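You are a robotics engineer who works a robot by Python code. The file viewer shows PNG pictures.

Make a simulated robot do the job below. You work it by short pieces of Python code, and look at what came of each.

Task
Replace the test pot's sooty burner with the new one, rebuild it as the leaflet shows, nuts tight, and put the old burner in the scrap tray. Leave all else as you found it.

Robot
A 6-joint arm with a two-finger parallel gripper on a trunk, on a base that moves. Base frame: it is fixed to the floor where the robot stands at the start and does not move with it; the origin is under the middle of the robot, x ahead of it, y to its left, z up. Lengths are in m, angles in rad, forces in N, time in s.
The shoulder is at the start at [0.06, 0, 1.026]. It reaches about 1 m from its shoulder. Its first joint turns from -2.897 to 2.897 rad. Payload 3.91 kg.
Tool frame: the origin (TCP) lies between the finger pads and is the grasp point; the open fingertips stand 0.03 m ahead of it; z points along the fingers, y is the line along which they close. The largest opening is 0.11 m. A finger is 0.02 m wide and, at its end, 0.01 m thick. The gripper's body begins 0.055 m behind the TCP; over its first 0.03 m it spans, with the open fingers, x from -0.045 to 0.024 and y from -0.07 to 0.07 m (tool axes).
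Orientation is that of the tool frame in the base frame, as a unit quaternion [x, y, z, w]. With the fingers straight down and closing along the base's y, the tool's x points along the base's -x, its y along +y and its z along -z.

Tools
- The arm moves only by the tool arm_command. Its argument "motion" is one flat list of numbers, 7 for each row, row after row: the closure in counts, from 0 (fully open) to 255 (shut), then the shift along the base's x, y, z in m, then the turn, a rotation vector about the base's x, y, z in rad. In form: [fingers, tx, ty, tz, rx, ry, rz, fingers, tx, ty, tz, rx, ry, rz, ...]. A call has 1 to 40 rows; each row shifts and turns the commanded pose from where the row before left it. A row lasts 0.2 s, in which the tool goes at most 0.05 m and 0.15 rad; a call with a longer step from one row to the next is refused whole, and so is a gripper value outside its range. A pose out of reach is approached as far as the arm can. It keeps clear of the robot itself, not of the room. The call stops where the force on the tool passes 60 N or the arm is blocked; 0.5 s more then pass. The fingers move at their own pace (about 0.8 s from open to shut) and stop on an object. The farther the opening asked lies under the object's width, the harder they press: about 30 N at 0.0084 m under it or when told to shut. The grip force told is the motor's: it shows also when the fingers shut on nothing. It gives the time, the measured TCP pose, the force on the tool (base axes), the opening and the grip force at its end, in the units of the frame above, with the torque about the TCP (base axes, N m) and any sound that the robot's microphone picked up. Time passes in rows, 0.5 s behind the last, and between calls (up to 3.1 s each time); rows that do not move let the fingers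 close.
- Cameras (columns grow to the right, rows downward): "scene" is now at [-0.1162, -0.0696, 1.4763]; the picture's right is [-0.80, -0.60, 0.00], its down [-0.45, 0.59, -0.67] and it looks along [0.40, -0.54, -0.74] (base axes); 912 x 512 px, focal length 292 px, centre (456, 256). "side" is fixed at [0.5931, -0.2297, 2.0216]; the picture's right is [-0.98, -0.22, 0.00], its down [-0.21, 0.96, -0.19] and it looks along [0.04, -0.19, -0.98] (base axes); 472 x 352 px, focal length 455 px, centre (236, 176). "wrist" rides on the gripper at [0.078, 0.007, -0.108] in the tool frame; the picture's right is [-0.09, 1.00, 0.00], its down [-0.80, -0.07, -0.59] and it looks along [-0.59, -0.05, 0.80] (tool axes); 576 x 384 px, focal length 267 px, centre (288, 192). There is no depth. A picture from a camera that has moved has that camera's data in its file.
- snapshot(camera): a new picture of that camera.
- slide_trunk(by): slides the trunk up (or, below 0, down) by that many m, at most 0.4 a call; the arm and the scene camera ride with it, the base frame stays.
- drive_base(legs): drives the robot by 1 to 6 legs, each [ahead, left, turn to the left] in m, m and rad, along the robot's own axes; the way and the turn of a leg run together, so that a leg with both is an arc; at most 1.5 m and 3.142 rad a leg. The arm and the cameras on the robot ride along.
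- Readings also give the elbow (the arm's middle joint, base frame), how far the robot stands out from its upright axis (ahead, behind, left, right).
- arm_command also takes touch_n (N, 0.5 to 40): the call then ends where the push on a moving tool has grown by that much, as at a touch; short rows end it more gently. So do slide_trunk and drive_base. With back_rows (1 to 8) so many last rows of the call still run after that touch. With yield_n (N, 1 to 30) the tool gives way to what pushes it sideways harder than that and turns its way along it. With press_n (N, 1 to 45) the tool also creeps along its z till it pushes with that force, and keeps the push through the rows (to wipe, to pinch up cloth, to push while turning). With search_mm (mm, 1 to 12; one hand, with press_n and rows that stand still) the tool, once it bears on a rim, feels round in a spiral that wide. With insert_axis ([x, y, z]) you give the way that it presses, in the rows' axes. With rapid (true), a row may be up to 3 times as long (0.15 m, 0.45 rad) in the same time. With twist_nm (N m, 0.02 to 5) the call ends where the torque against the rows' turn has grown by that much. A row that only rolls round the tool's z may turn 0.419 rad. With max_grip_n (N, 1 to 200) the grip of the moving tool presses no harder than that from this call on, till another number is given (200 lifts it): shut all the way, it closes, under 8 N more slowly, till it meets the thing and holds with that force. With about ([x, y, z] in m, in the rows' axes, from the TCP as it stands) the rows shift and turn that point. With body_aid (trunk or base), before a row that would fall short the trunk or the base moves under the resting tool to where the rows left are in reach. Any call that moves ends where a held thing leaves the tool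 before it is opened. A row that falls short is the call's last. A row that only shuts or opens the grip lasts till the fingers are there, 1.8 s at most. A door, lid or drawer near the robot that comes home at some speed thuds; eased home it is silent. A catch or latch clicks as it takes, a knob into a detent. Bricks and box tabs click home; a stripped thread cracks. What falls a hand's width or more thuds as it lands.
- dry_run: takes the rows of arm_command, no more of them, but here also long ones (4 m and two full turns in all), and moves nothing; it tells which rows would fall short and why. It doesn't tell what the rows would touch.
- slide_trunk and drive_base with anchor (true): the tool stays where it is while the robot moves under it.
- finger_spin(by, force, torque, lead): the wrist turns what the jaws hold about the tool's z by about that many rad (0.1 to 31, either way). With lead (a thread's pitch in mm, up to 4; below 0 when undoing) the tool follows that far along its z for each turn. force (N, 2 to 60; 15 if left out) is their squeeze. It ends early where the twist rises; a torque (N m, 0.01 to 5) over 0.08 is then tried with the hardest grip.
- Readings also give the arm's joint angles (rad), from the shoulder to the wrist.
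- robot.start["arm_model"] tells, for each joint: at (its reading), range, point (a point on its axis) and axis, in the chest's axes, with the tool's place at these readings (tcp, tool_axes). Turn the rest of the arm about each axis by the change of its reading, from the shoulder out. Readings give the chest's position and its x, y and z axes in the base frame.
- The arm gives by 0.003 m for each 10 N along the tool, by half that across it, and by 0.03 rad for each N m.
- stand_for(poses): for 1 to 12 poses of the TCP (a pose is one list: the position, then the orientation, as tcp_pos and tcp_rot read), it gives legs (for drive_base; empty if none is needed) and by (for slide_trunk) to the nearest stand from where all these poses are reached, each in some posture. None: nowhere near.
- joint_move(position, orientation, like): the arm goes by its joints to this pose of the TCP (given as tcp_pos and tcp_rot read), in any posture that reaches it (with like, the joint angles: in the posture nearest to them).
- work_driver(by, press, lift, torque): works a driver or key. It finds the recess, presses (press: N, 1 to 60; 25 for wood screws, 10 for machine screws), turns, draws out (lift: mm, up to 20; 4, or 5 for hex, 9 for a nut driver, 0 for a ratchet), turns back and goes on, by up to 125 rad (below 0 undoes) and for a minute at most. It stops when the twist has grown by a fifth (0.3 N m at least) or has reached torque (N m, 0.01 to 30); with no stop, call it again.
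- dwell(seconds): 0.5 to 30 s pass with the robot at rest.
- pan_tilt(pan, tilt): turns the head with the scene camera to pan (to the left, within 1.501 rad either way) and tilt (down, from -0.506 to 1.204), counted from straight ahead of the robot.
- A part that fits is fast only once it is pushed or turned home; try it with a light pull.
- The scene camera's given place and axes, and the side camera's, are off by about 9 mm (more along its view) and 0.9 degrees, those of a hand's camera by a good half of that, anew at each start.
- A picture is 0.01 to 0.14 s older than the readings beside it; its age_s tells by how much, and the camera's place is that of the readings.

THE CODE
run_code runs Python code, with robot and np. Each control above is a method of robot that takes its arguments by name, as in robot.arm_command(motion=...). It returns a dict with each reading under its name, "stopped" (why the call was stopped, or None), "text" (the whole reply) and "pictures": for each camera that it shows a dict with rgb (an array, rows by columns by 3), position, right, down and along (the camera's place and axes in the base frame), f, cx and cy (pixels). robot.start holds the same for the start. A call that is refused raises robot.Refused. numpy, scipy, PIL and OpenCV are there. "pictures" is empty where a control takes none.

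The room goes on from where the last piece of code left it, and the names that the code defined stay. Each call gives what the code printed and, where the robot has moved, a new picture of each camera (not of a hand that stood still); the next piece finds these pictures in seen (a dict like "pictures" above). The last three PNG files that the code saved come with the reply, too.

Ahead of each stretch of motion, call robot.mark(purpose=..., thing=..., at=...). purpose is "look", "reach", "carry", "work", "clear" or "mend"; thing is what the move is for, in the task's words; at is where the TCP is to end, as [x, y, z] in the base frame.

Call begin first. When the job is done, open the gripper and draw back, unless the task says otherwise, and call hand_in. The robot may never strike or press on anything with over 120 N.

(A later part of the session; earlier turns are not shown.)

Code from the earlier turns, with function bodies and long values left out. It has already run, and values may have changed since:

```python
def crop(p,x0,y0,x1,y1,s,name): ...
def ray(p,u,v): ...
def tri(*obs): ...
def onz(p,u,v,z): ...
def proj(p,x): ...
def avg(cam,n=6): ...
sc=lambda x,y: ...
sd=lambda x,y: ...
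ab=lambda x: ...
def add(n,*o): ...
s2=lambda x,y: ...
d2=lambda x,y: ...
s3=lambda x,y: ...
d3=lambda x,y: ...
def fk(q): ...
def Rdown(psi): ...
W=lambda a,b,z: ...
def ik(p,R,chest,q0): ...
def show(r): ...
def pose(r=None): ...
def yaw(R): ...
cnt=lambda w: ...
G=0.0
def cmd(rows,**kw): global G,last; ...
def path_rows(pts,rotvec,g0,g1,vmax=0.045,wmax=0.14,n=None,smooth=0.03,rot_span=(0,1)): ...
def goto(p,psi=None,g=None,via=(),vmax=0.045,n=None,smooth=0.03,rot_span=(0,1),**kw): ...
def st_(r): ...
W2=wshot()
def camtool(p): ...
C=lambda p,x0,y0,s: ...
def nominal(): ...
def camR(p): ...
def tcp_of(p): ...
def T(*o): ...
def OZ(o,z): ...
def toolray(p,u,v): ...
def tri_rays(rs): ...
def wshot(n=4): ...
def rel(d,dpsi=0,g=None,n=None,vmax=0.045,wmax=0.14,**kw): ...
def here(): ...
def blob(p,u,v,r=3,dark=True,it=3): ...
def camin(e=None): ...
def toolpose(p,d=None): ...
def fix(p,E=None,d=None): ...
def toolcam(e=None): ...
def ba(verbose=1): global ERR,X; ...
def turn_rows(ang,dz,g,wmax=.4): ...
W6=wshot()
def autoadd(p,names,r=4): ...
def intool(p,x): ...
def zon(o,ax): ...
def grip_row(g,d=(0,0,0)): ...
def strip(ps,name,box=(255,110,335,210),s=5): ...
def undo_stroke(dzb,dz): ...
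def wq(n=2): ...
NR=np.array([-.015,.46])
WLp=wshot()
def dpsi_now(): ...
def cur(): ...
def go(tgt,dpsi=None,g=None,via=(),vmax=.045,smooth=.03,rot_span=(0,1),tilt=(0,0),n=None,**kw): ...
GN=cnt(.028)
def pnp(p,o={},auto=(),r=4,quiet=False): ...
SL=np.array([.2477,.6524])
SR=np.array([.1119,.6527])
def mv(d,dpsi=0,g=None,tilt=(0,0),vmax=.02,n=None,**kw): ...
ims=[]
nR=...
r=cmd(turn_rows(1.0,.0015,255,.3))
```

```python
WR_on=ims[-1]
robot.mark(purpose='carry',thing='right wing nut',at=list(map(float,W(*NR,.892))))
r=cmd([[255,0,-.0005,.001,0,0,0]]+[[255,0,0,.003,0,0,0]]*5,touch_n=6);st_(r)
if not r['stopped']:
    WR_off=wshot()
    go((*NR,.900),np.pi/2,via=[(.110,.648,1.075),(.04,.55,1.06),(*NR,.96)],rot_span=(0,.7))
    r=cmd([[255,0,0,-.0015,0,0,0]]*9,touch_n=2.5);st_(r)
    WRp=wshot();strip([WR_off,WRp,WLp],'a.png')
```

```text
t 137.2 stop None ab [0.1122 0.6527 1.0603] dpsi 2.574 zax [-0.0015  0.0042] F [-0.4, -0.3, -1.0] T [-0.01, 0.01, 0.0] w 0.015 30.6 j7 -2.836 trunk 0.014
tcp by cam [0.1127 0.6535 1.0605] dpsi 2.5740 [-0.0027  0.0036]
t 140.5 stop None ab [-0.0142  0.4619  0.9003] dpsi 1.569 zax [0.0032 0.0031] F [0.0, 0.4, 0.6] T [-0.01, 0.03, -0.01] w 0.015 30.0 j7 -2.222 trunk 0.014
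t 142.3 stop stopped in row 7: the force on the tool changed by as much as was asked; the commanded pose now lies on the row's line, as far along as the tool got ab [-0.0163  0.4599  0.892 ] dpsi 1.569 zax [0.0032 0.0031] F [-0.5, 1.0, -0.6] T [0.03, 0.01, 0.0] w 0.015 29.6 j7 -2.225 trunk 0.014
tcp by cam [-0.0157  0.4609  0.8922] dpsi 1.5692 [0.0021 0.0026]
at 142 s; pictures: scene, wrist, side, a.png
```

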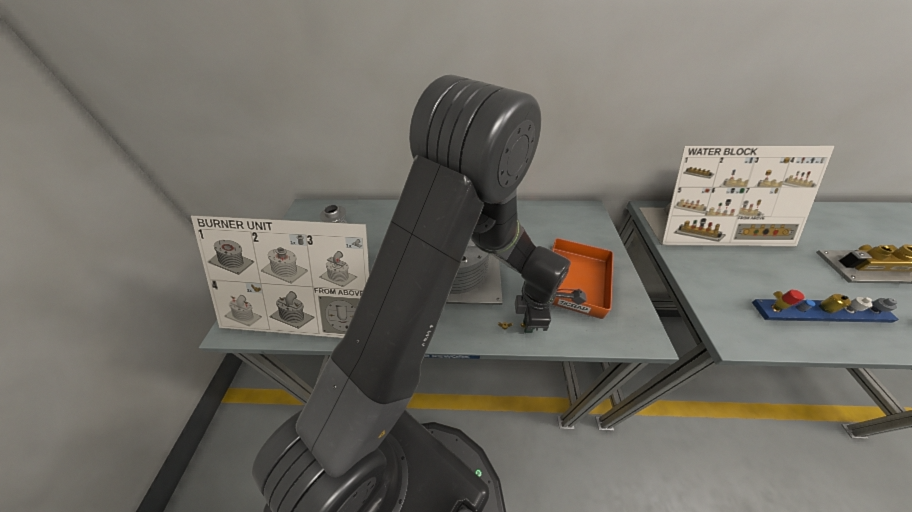

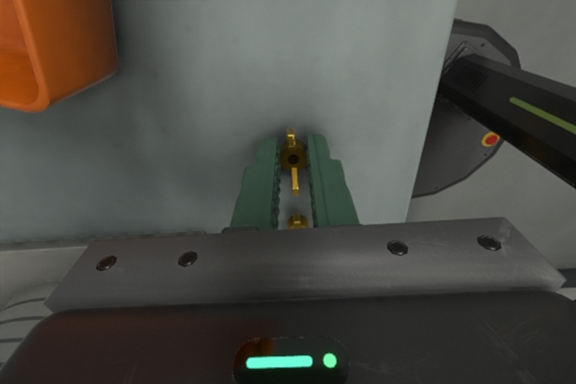

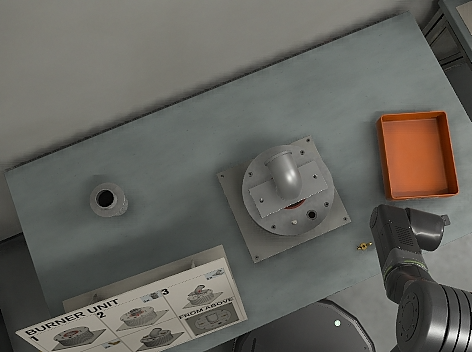

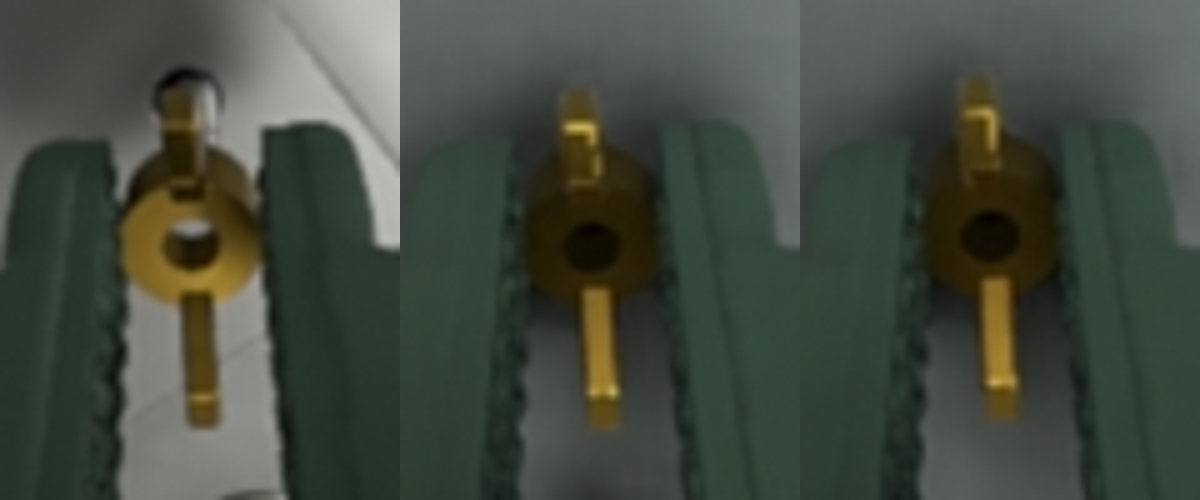

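```python
robot.mark(purpose='clear',thing='right wing nut',at=list(map(float,W(*NR,.93))))
r=cmd([grip_row(GN)]);
PC=(SL+SR)/2;print(PC)
EG=np.array([PC[0],PC[1]+.009,1.043])
robot.mark(purpose='reach',thing='elbow with its plate',at=list(map(float,W(*EG))))
p0=cur()
rows=path_rows([p0,W(*NR,1.02),W(.09,.55,1.135),W(EG[0],EG[1]-.02,1.14),W(EG[0],EG[1],1.125)],np.array([0,0,-dpsi_now()]),G,G,rot_span=(.15,.9),wmax=.148)
GE=cnt(.078)
for i,row in enumerate(rows):
    if i>=3: row[0]=GE
r=cmd(rows);st_(r)
W10=wshot();h=pnp(W10,auto=['tFR','tFL'],r=3.5);crop(W10,130,0,460,235,4,'a.png')
```

```text
[0.1798 0.6525]
t 147.7 stop None ab [0.1791 0.659  1.125 ] dpsi 0.002 zax [ 0.0026 -0.0036] F [0.3, 0.2, 0.4] T [0.01, -0.02, -0.02] w 0.0777 0.0 j7 -0.143 trunk 0.014
tcp by cam [0.1794 0.6601 1.1254] dpsi -0.0021 [ 0.0004 -0.0035]
Traceback (most recent call last):
  File "code33", line 13, in <module>
    W10=wshot();h=pnp(W10,auto=['tFR','tFL'],r=3.5);crop(W10,130,0,460,235,4,'a.png')
                  ~~~^^^^^^^^^^^^^^^^^^^^^^^^^^^^^^
  File "code27", line 5, in pnp
    uv=proj(fix(p),X[n]);o[n]=blob(p,*uv,r=r,dark=True)
                              ~~~~^^^^^^^^^^^^^^^^^^^^^
  File "code15", line 7, in blob
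    val=-g[m] if dark else g[m];w=np.clip(val-(val.max()+val.min())/2,0,None)
                                               ~~~~~~~^^
ValueError: zero-size array to reduction operation maximum which has no identity
at 148 s; pictures: scene, wrist, side
```

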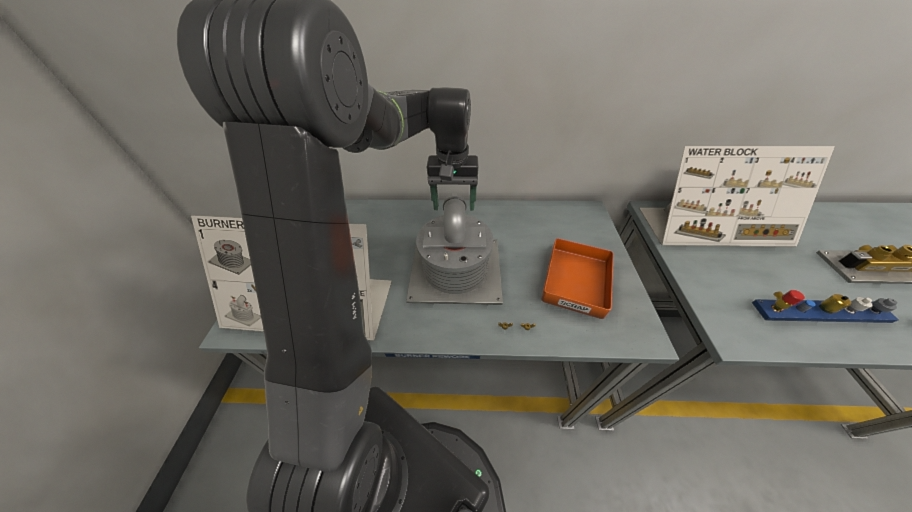

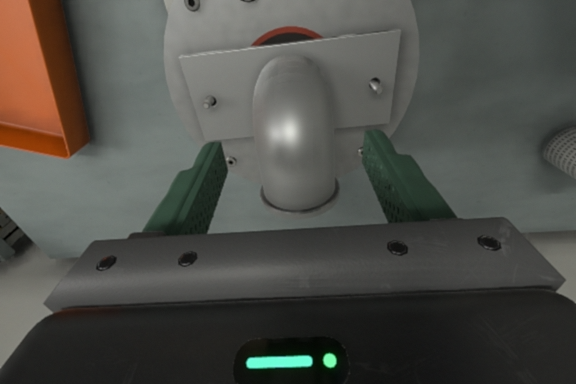

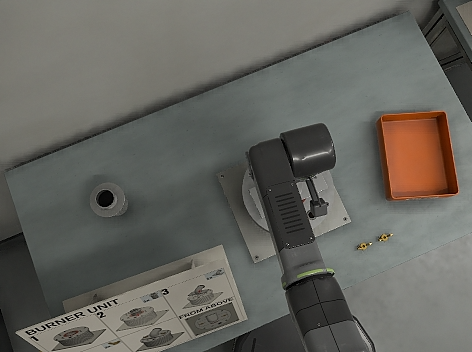

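```python
crop(W10,170,0,410,180,6,'a.png')
for n in ['nutL','nutR','tBR','tBL','tFR','plFL','plFR']: print(n,(proj(fix(W10),X[n])-[170,0])*6)
```

```text
nutL [1258.1241  536.9807]
nutR [224.005  622.1104]
tBR [375.1901 970.6139]
tBL [1163.1631  909.6516]
tFR [134.7072  12.8249]
plFL [1392.7846  191.5119]
plFR [ 60.0578 326.3506]
at 148 s; pictures: a.png
```

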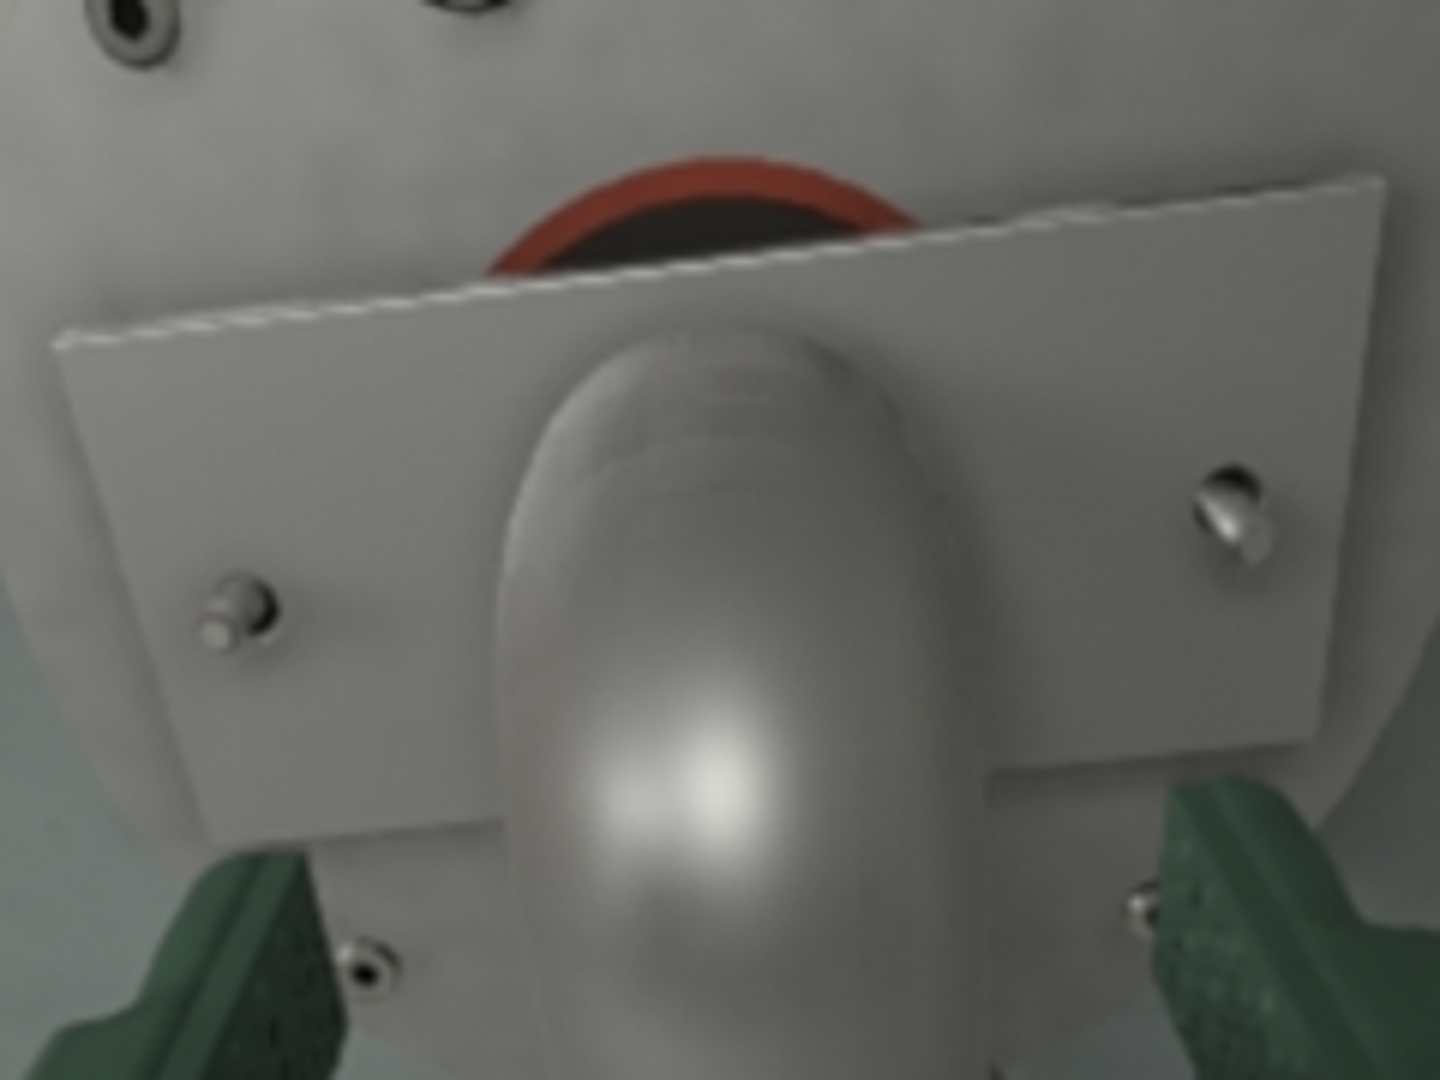

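```python
w10=C(W10,170,0,6)
h=pnp(W10,dict(nutL=w10(1255,543),nutR=w10(218,632),tBR=w10(366,973),tFR=w10(128,14)))
for xy in [(1386,181),(52,346),(214,846),(1316,738),(1229,499),(246,606)]: print(OZ(w10(*xy),1.0045))
mv(EG-h,vmax=.025)
W11=wshot();crop(W11,90,0,500,240,3.6,'a.png')
for n in ['nutL','nutR','tBR','tBL','tFR','tFL','plFL','plFR']: print(n,(proj(fix(W11),X[n])-[90,0])*3.6)
```

```text
pnp [0.1801 0.6596 1.1247] dpsi -0.0010 [ 0.001  -0.0026] d [ 0.0003  0.0007 -0.0012 -0.0002 -0.0012  0.0015] res px [-0.1  0.1 -0.2 -0.8  0.6  0.4 -0.2  0.3]
[0.2629 0.6152 1.0045]
[0.0955 0.6197 1.0045]
[0.0974 0.6905 1.0045]
[0.2648 0.6864 1.0045]
[0.2482 0.6511 1.0045]
[0.1119 0.6545 1.0045]
t 149.3 stop None ab [0.1787 0.6629 1.0427] dpsi 0.002 zax [ 0.0009 -0.0027] F [0.0, 0.1, 0.7] T [0.0, 0.01, 0.01] w 0.0777 0.1 j7 -0.145 trunk 0.014
tcp by cam [0.1783 0.6635 1.0432] dpsi 0.0000 [ 0.0003 -0.0023]
nutL [1206.3294  468.4445]
nutR [290.2214 534.0783]
tBR [448.2964 766.0234]
tBL [1080.3771  724.9812]
tFR [186.9972  -2.3453]
tFL [1236.2596 -121.9633]
plFL [1342.4742  164.1399]
plFR [136.7051 278.5199]
at 149 s; pictures: scene, wrist, side, a.png
```

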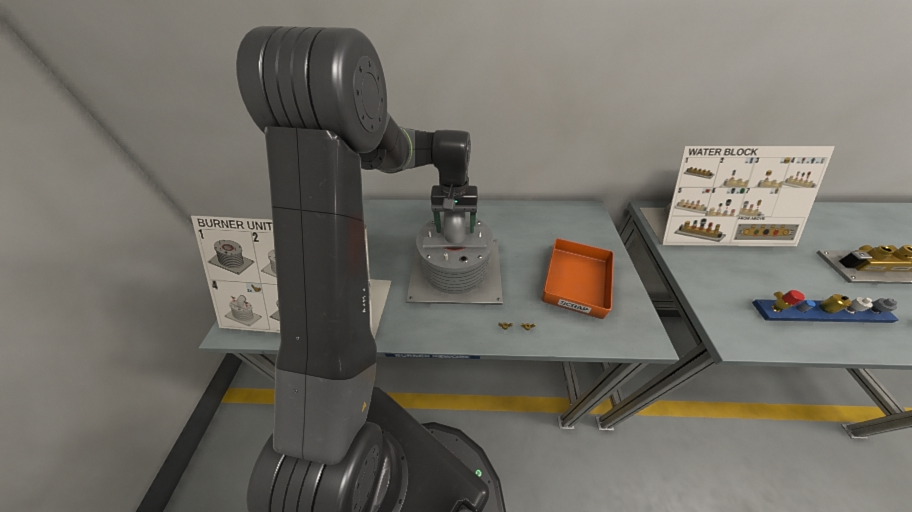

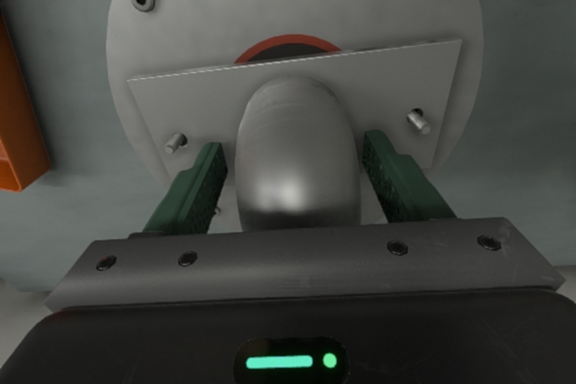

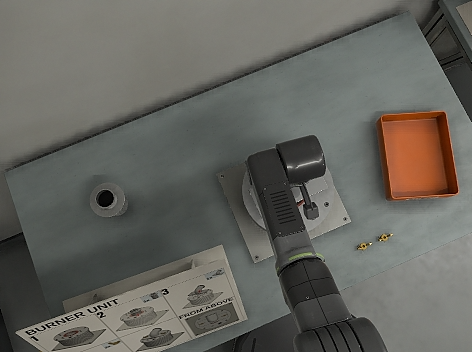

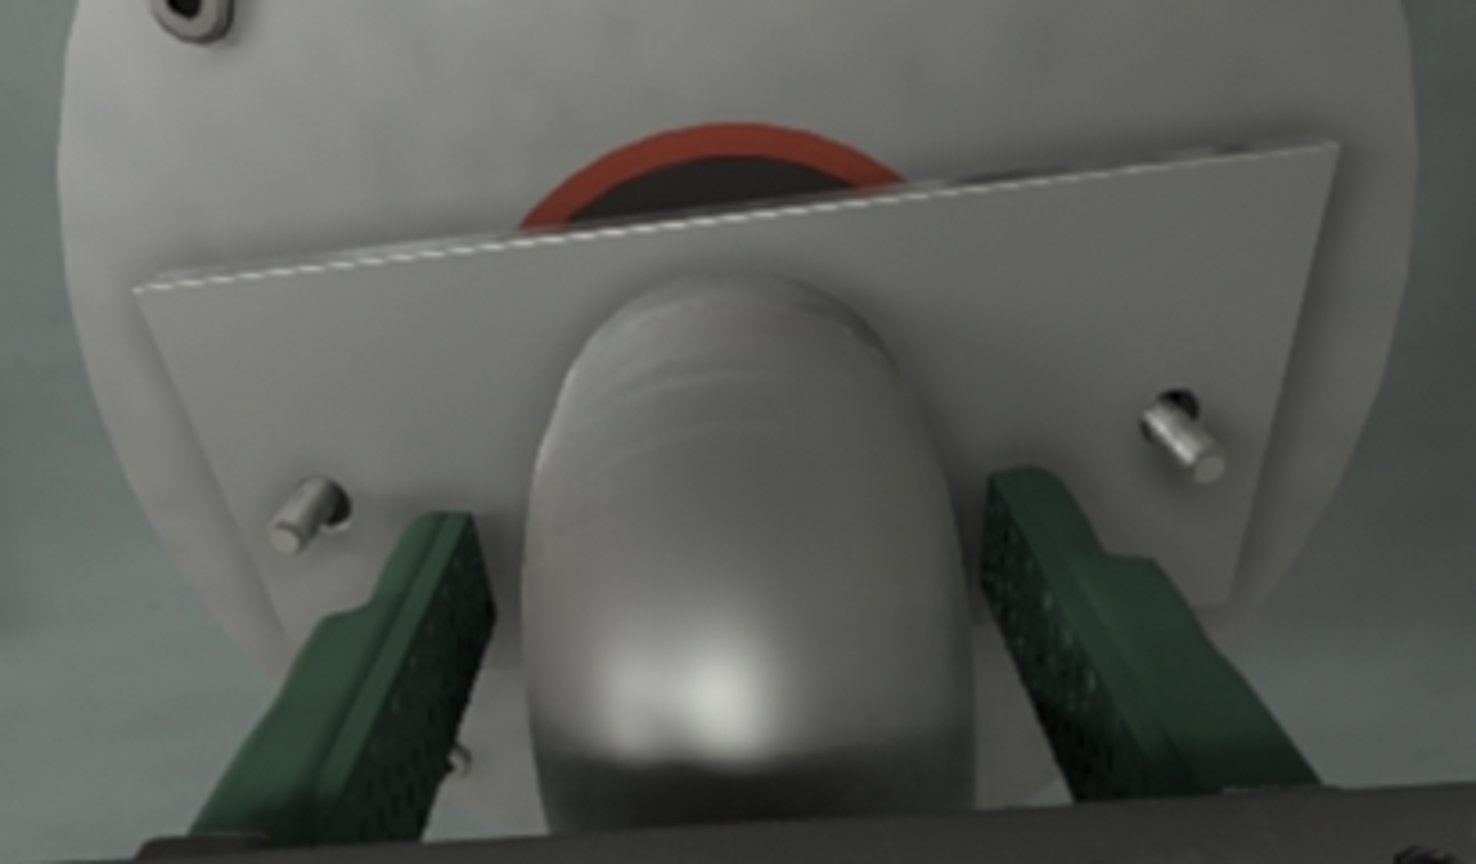

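```python
w11=C(W11,90,0,3.6)
h=pnp(W11,dict(nutL=w11(1208,465),nutR=w11(287,538),tFR=w11(183,2)))
robot.mark(purpose='carry',thing='elbow with its plate',at=list(map(float,W(.19,.465,.904))))
r=cmd([grip_row(G,(EG[0]-h[0],0,0)),grip_row(255),grip_row(255)]);st_(r)
W12=wshot()
r=cmd([[255,0,0,.002,0,0,0]]*2+[[255,0,0,.005,0,0,0]]*7,touch_n=14);st_(r)
W13=wshot()
crop(W12,90,0,500,240,3.6,'a.png');crop(W13,90,0,500,240,3.6,'b.png')
```

```text
pnp [0.1784 0.6635 1.0431] dpsi -0.0056 [-0.0002  0.0008] d [ 0.0001 -0.0001 -0.0005  0.0019 -0.0002 -0.0052] res px [-0.2  0.5  0.4 -0.2 -0.2 -0.3]
t 150.7 stop None ab [0.1805 0.6639 1.0417] dpsi -0.000 zax [-0.0027 -0.0009] F [-0.2, -0.7, 0.5] T [-0.07, 0.06, 0.01] w 0.0578 29.9 j7 -0.138 trunk 0.014
tcp by cam [0.1816 0.6636 1.0425] dpsi -0.0010 [-0.0038 -0.003 ]
t 152.9 stop None ab [0.181  0.6634 1.0827] dpsi -0.000 zax [-0.0036  0.0018] F [-0.1, -0.3, -3.5] T [0.01, 0.05, -0.01] w 0.0578 30.2 j7 -0.14 trunk 0.014
tcp by cam [0.1819 0.6636 1.0826] dpsi 0.0005 [-0.0033 -0.001 ]
at 153 s; pictures: scene, wrist, side, a.png, b.png
```

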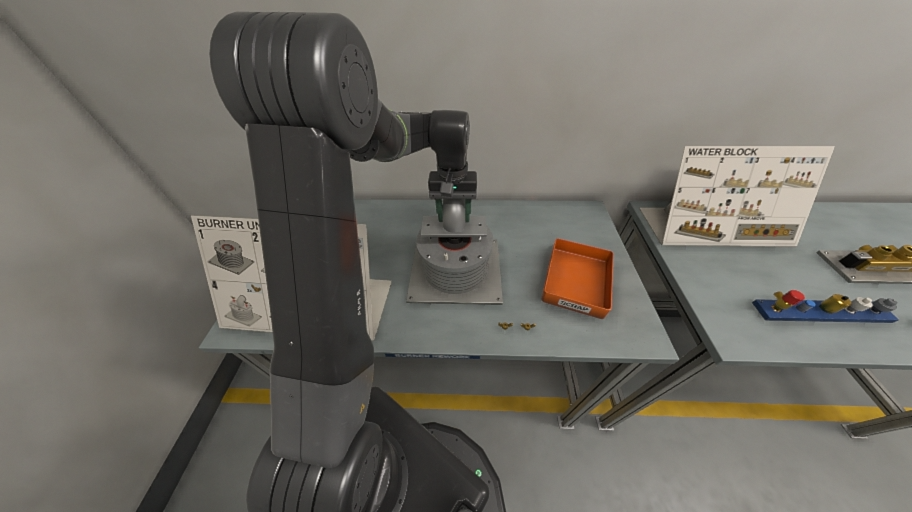

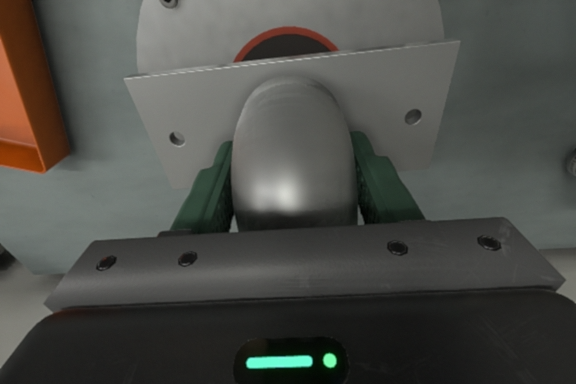

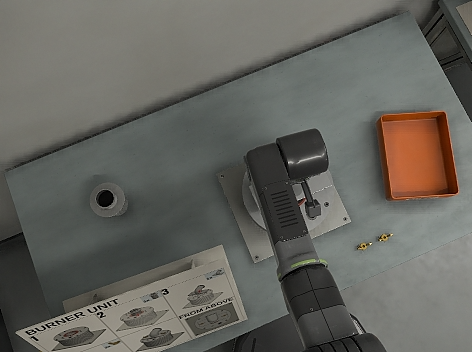

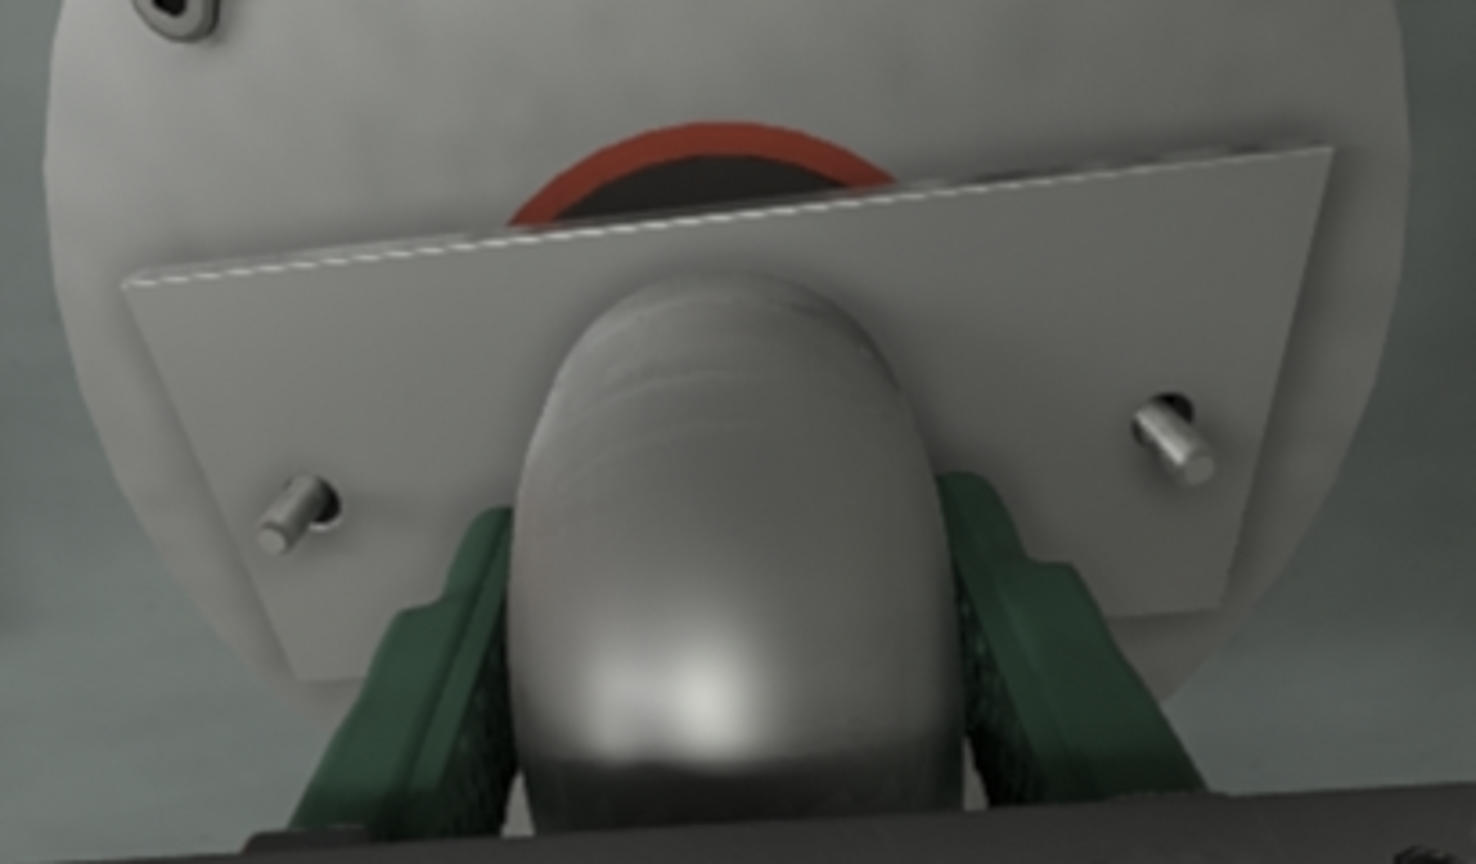

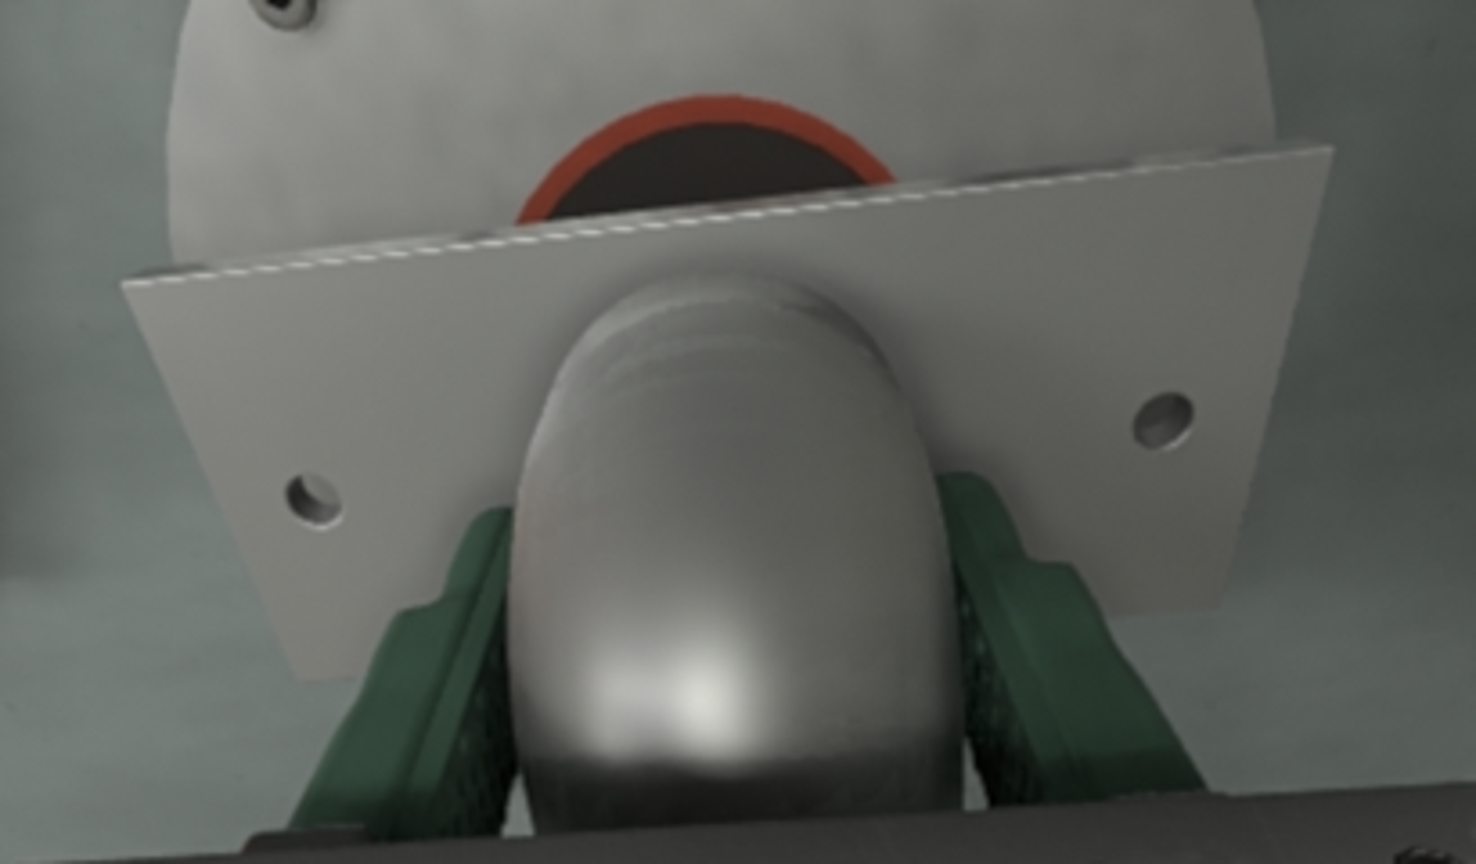

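```python
print('edge',OZ((WLp,436,110),.86),OZ((WLp,410,220),.86),'lid front',OZ((W2,262,-1),.992))
EP=np.array([.185,.464])
robot.mark(purpose='carry',thing='elbow with its plate',at=list(map(float,W(*EP,.904))))
go((*EP,.916),via=[(.181,.65,1.095),(.184,.464,1.095)],smooth=.035,vmax=.04)
r=cmd([[255,0,0,-.002,0,0,0]]*10,touch_n=4);st_(r)
W14=wshot()
```

```text
edge [0.0265 0.3839 0.86  ] [0.1061 0.3824 0.86  ] lid front [0.1895 0.5484 0.992 ]
t 155.8 stop None ab [0.1843 0.4658 0.9156] dpsi -0.000 zax [-0.0036  0.0018] F [0.0, 0.3, -3.3] T [0.02, 0.0, 0.03] w 0.0578 29.3 j7 -0.202 trunk 0.014
t 157.8 stop stopped in row 8: the force on the tool changed by as much as was asked; the commanded pose now lies on the row's line, as far along as the tool got ab [0.1852 0.464  0.9053] dpsi -0.000 zax [-0.0054 -0.0017] F [-0.1, 0.2, -1.8] T [-0.06, 0.12, -0.01] w 0.0577 30.2 j7 -0.192 trunk 0.014
tcp by cam [0.1844 0.4643 0.9061] dpsi -0.0010 [-0.0048 -0.0026]
at 158 s; pictures: scene, wrist, side
```

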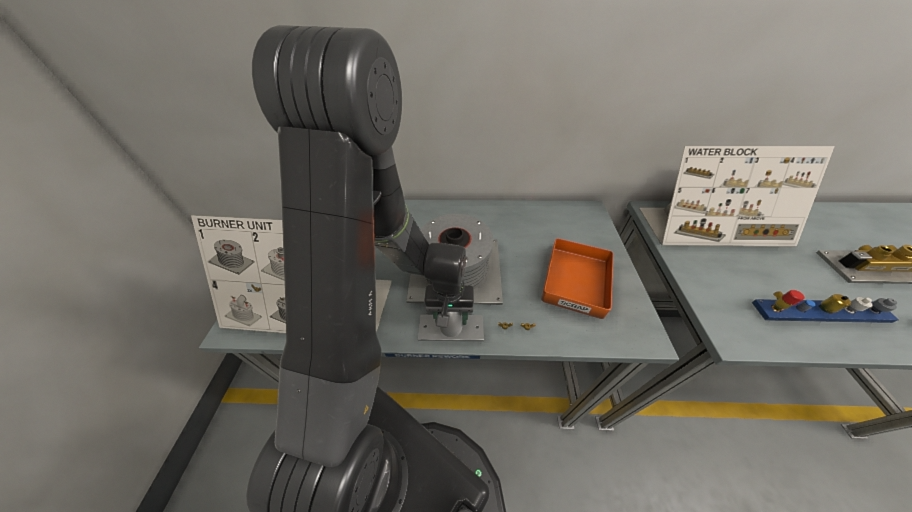

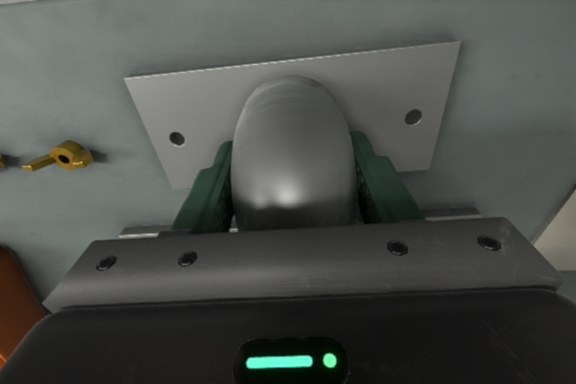

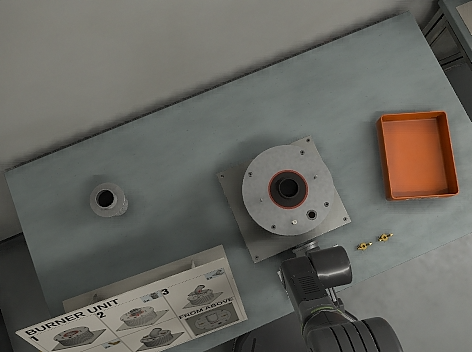

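```python
robot.mark(purpose='clear',thing='elbow with its plate',at=list(map(float,W(*EP,1.0))))
r=cmd([grip_row(255,(0,0,-.0007)),grip_row(GE)]);st_(r)
W15=wshot()
robot.mark(purpose='reach',thing='sooty burner',at=list(map(float,W(*PC,1.03))))
go((*PC,1.075),0,via=[(*EP,1.09),(PC[0],PC[1]-.03,1.095)],smooth=.035,tilt=(0,-.003))
W16=wshot();crop(W16,120,0,470,235,4,'a.png')
for n in ['nutL','nutR','tBR','tBL','tFR','tFL']: print(n,(proj(fix(W16),X[n])-[120,0])*4)
```

```text
t 158.7 stop None ab [0.184  0.4635 0.9043] dpsi -0.000 zax [0.0009 0.0018] F [-0.4, 0.2, 0.3] T [0.02, 0.01, 0.0] w 0.0777 0.1 j7 -0.213 trunk 0.014
tcp by cam [0.1841 0.4636 0.9057] dpsi -0.0002 [0.001  0.0019]
t 161.3 stop None ab [0.1832 0.6547 1.0731] dpsi -0.002 zax [-0.0008  0.0027] F [-0.3, 0.5, -0.3] T [-0.02, 0.03, -0.01] w 0.0777 0.1 j7 -0.143 trunk 0.014
tcp by cam [0.1811 0.6532 1.073 ] dpsi -0.0020 [0.0009 0.0013]
nutL [1110.0387  503.1543]
nutR [271.6321 566.6772]
tBR [407.5707 798.6805]
tBL [1017.7894  755.4406]
tFR [187.6977  83.3407]
tFL [1118.9299  -20.209 ]
at 161 s; pictures: scene, wrist, side, a.png
```

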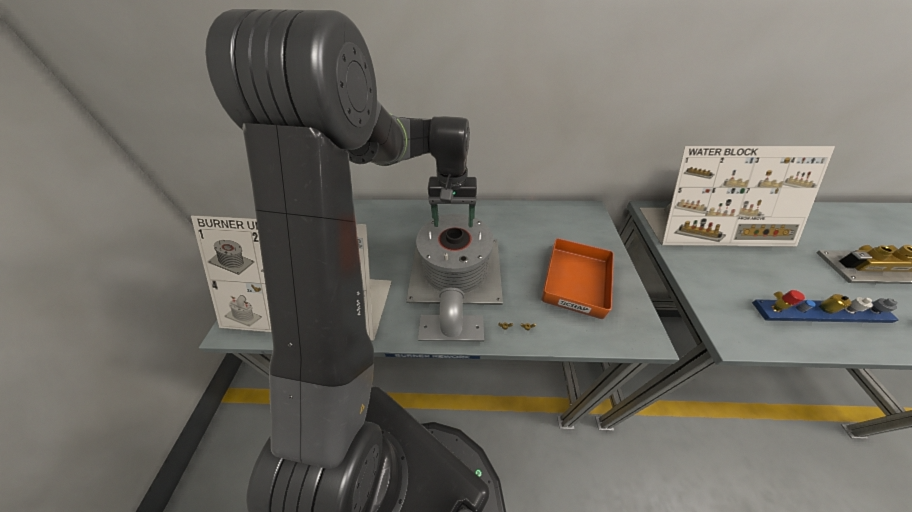

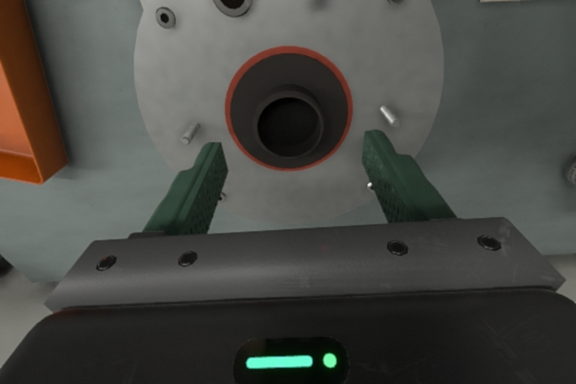

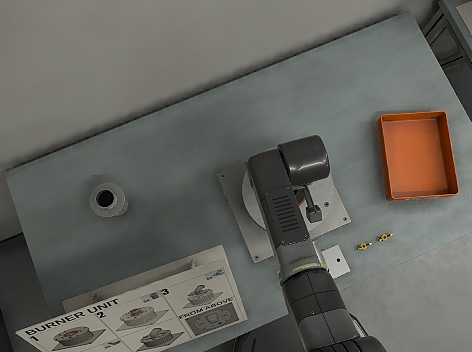

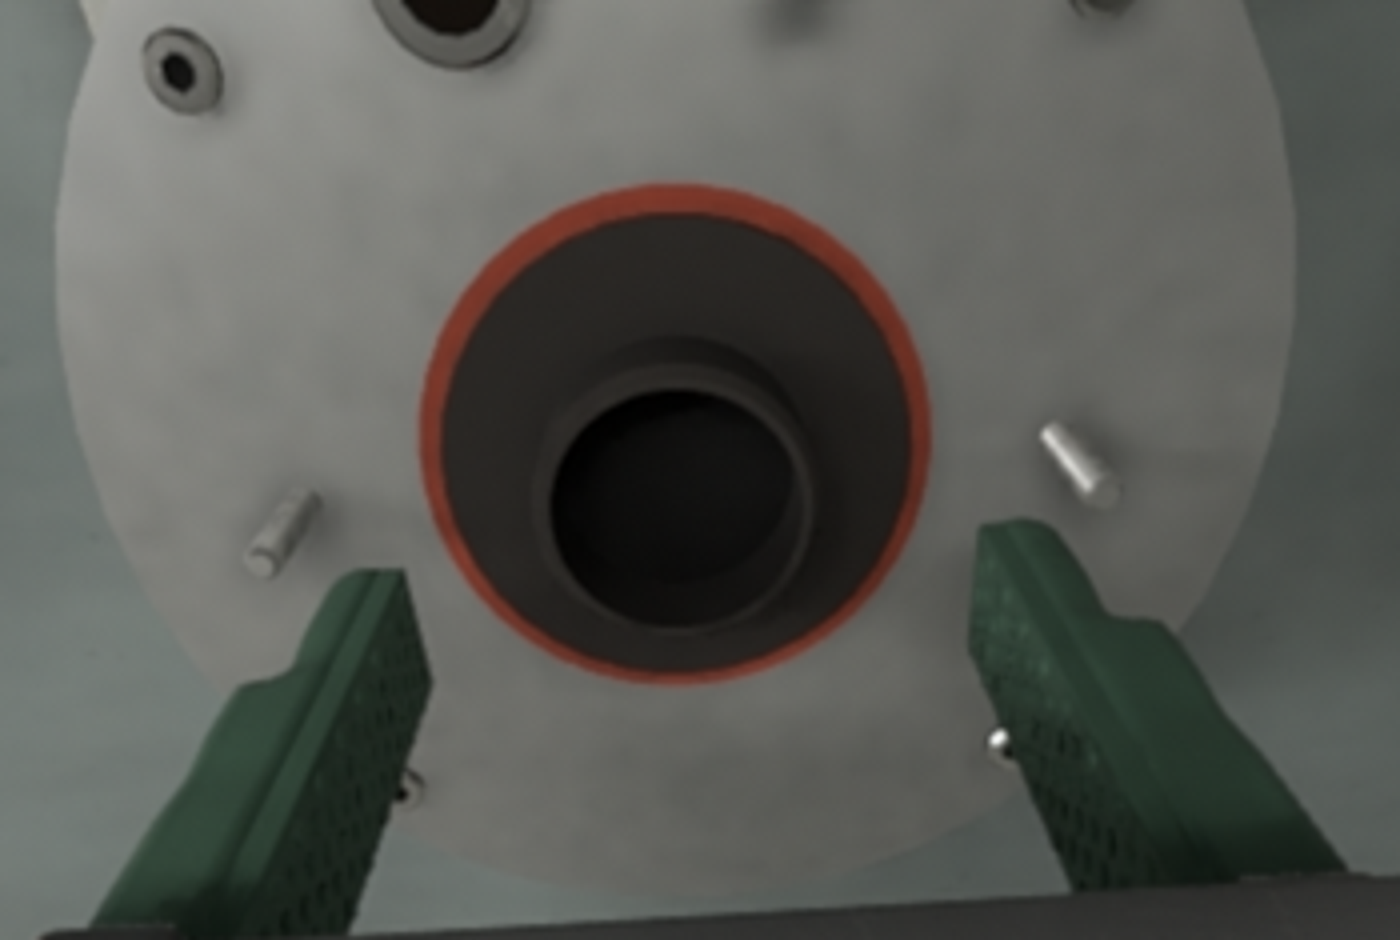

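```python
w16=C(W16,120,0,4)
h=pnp(W16,dict(nutL=w16(1104,491),nutR=w16(261,563),tFR=w16(178,72),tBR=w16(399,792),tBL=w16(1012,747)))
def circ(os,z):
    P_=np.array([OZ(o,z)[:2] for o in os]);A=np.c_[2*P_,np.ones(len(P_))];s=np.linalg.lstsq(A,(P_**2).sum(1),rcond=None)[0]
    rr=np.sqrt(s[2]+s[:2]@s[:2]);return s[:2],round(rr,4),np.abs(np.linalg.norm(P_-s[:2],axis=1)-rr).max().round(4)
fl=[w16(*x) for x in [(441,440),(678,212),(911,430),(676,673)]]
ga=[w16(*x) for x in [(419,435),(675,183),(932,430),(676,686)]]
ni=[w16(*x) for x in [(551,510),(678,389),(803,505),(678,628)]]
no=[w16(*x) for x in [(533,505),(815,505),(678,638)]]
for z in (.994,.997,1.0): print(z,circ(fl,z),circ(ga,z))
for z in (1.012,1.016,1.02): print(z,circ(ni,z),circ(no,z))
```

```text
pnp [0.1821 0.6546 1.0739] dpsi -0.0035 [0.0029 0.0031] d [ 0.0016 -0.0006  0.0004  0.0008 -0.0027 -0.0011] res px [-0.2  0.5  0.4 -1.  -0.5  0.1  0.6  0.3  0.1  0.3]
0.994 (array([0.1802, 0.6535]), np.float64(0.0423), np.float64(0.0002)) (array([0.1801, 0.6531]), np.float64(0.0459), np.float64(0.0001))
0.997 (array([0.1803, 0.6524]), np.float64(0.0416), np.float64(0.0002)) (array([0.1802, 0.6519]), np.float64(0.0452), np.float64(0.0001))
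1.0 (array([0.1804, 0.6512]), np.float64(0.0409), np.float64(0.0002)) (array([0.1803, 0.6507]), np.float64(0.0444), np.float64(0.0001))
1.012 (array([0.1802, 0.6541]), np.float64(0.0211), np.float64(0.0001)) (array([0.1798, 0.6538]), np.float64(0.0235), np.float64(0.0))
1.016 (array([0.1804, 0.6523]), np.float64(0.0206), np.float64(0.0001)) (array([0.1799, 0.652 ]), np.float64(0.023), np.float64(0.0))
1.02 (array([0.1805, 0.6506]), np.float64(0.0201), np.float64(0.0001)) (array([0.18  , 0.6503]), np.float64(0.0224), np.float64(0.0))
at 161 s; pictures: none, as the robot has not moved
```

```python
PC=np.array([.1801,.6524]);GB=cnt(.066)
mv(np.r_[PC,1.0297]-h,g=GB,vmax=.018)
W17=wshot()
robot.mark(purpose='carry',thing='sooty burner',at=list(map(float,W(-.174,.605,.988))))
r=cmd([grip_row(255),grip_row(255)]);st_(r)
W18=wshot()
r=cmd([[255,0,0,.003,0,0,0]]+[[255,0,0,.005,0,0,0]]*3,touch_n=14);st_(r)
W19=wshot()
strip([W17,W18,W19],'a.png',box=(130,40,460,230),s=2)
```

```text
t 162.5 stop None ab [0.1772 0.6506 1.0289] dpsi 0.000 zax [0.0018 0.0035] F [-0.4, -0.2, -0.1] T [0.01, -0.02, -0.01] w 0.0657 0.1 j7 -0.154 trunk 0.014
tcp by cam [0.1785 0.6501 1.0289] dpsi 0.0010 [0.0031 0.0011]
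t 163.6 stop None ab [0.1789 0.6512 1.0296] dpsi 0.000 zax [ 0.008  -0.0019] F [1.2, 1.6, -0.9] T [-0.02, 0.0, -0.01] w 0.0476 29.7 j7 -0.155 trunk 0.014
tcp by cam [0.1778 0.6502 1.0286] dpsi -0.0003 [0.0055 0.0006]
t 164.9 stop None ab [0.1788 0.6501 1.0486] dpsi 0.000 zax [ 0.0062 -0.001 ] F [0.8, 0.5, -3.3] T [0.02, -0.04, 0.02] w 0.0476 30.2 j7 -0.154 trunk 0.014
tcp by cam [0.1793 0.6506 1.0472] dpsi -0.0002 [0.0065 0.0014]
at 165 s; pictures: scene, wrist, side, a.png
```

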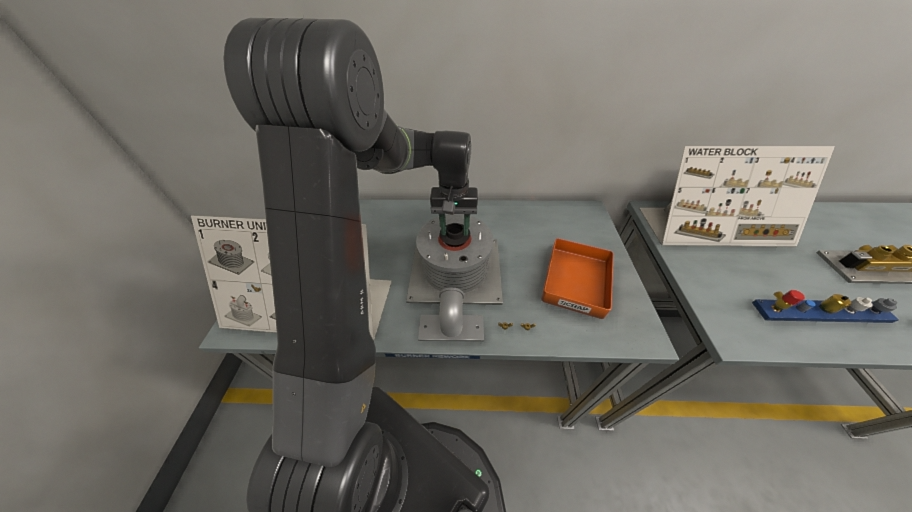

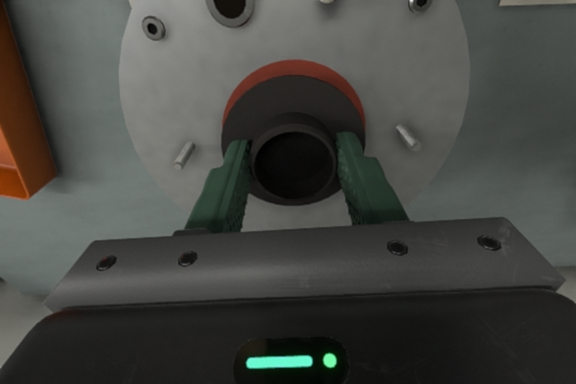

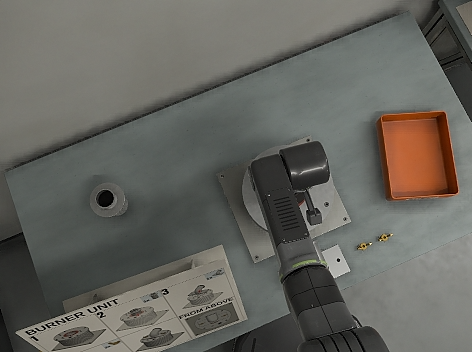

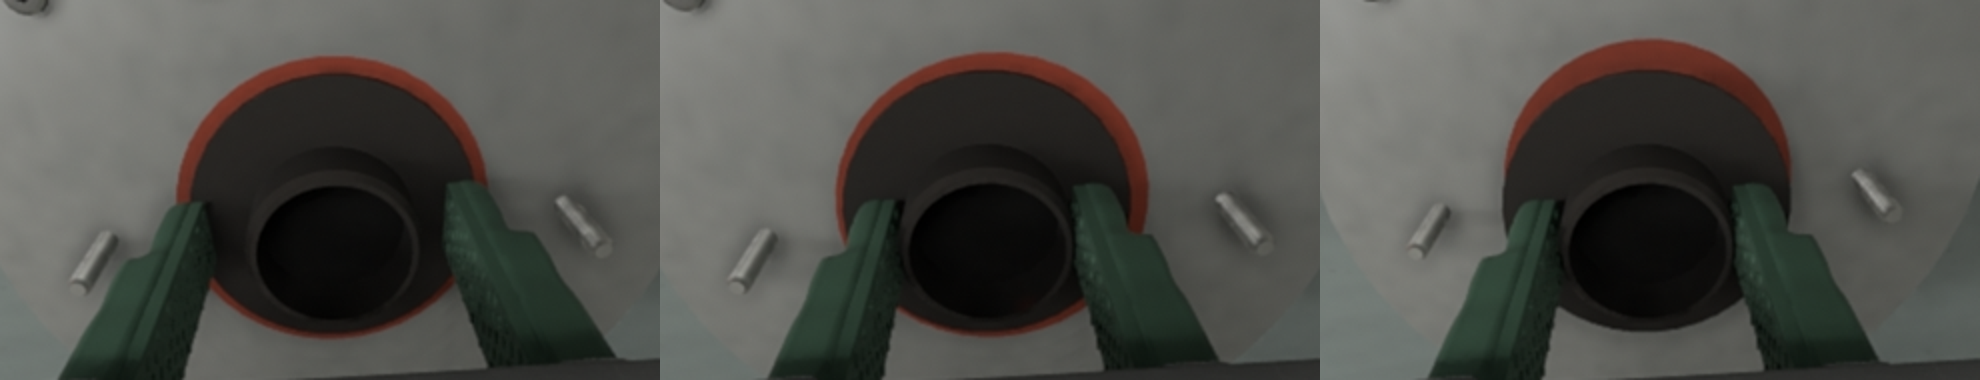

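```python
mv((.0008,.0012,.125),vmax=.022)
S3=avg('scene',3);S3['cam']='scene';crop(S3,395,150,515,300,6,'a.png')
print(robot.dry_run(motion=[255,*map(float,W(-.354,-.047,0)),0,0,0,255,0,0,-.185,0,0,0])['text'])
```

```text
t 166.9 stop None ab [0.1791 0.6529 1.1719] dpsi 0.000 zax [ 0.0062 -0.001 ] F [-1.1, 0.0, -2.7] T [0.02, 0.02, 0.03] w 0.0476 29.8 j7 -0.15 trunk 0.014
every row is in reach
at 167 s; pictures: scene, wrist, side, a.png
```

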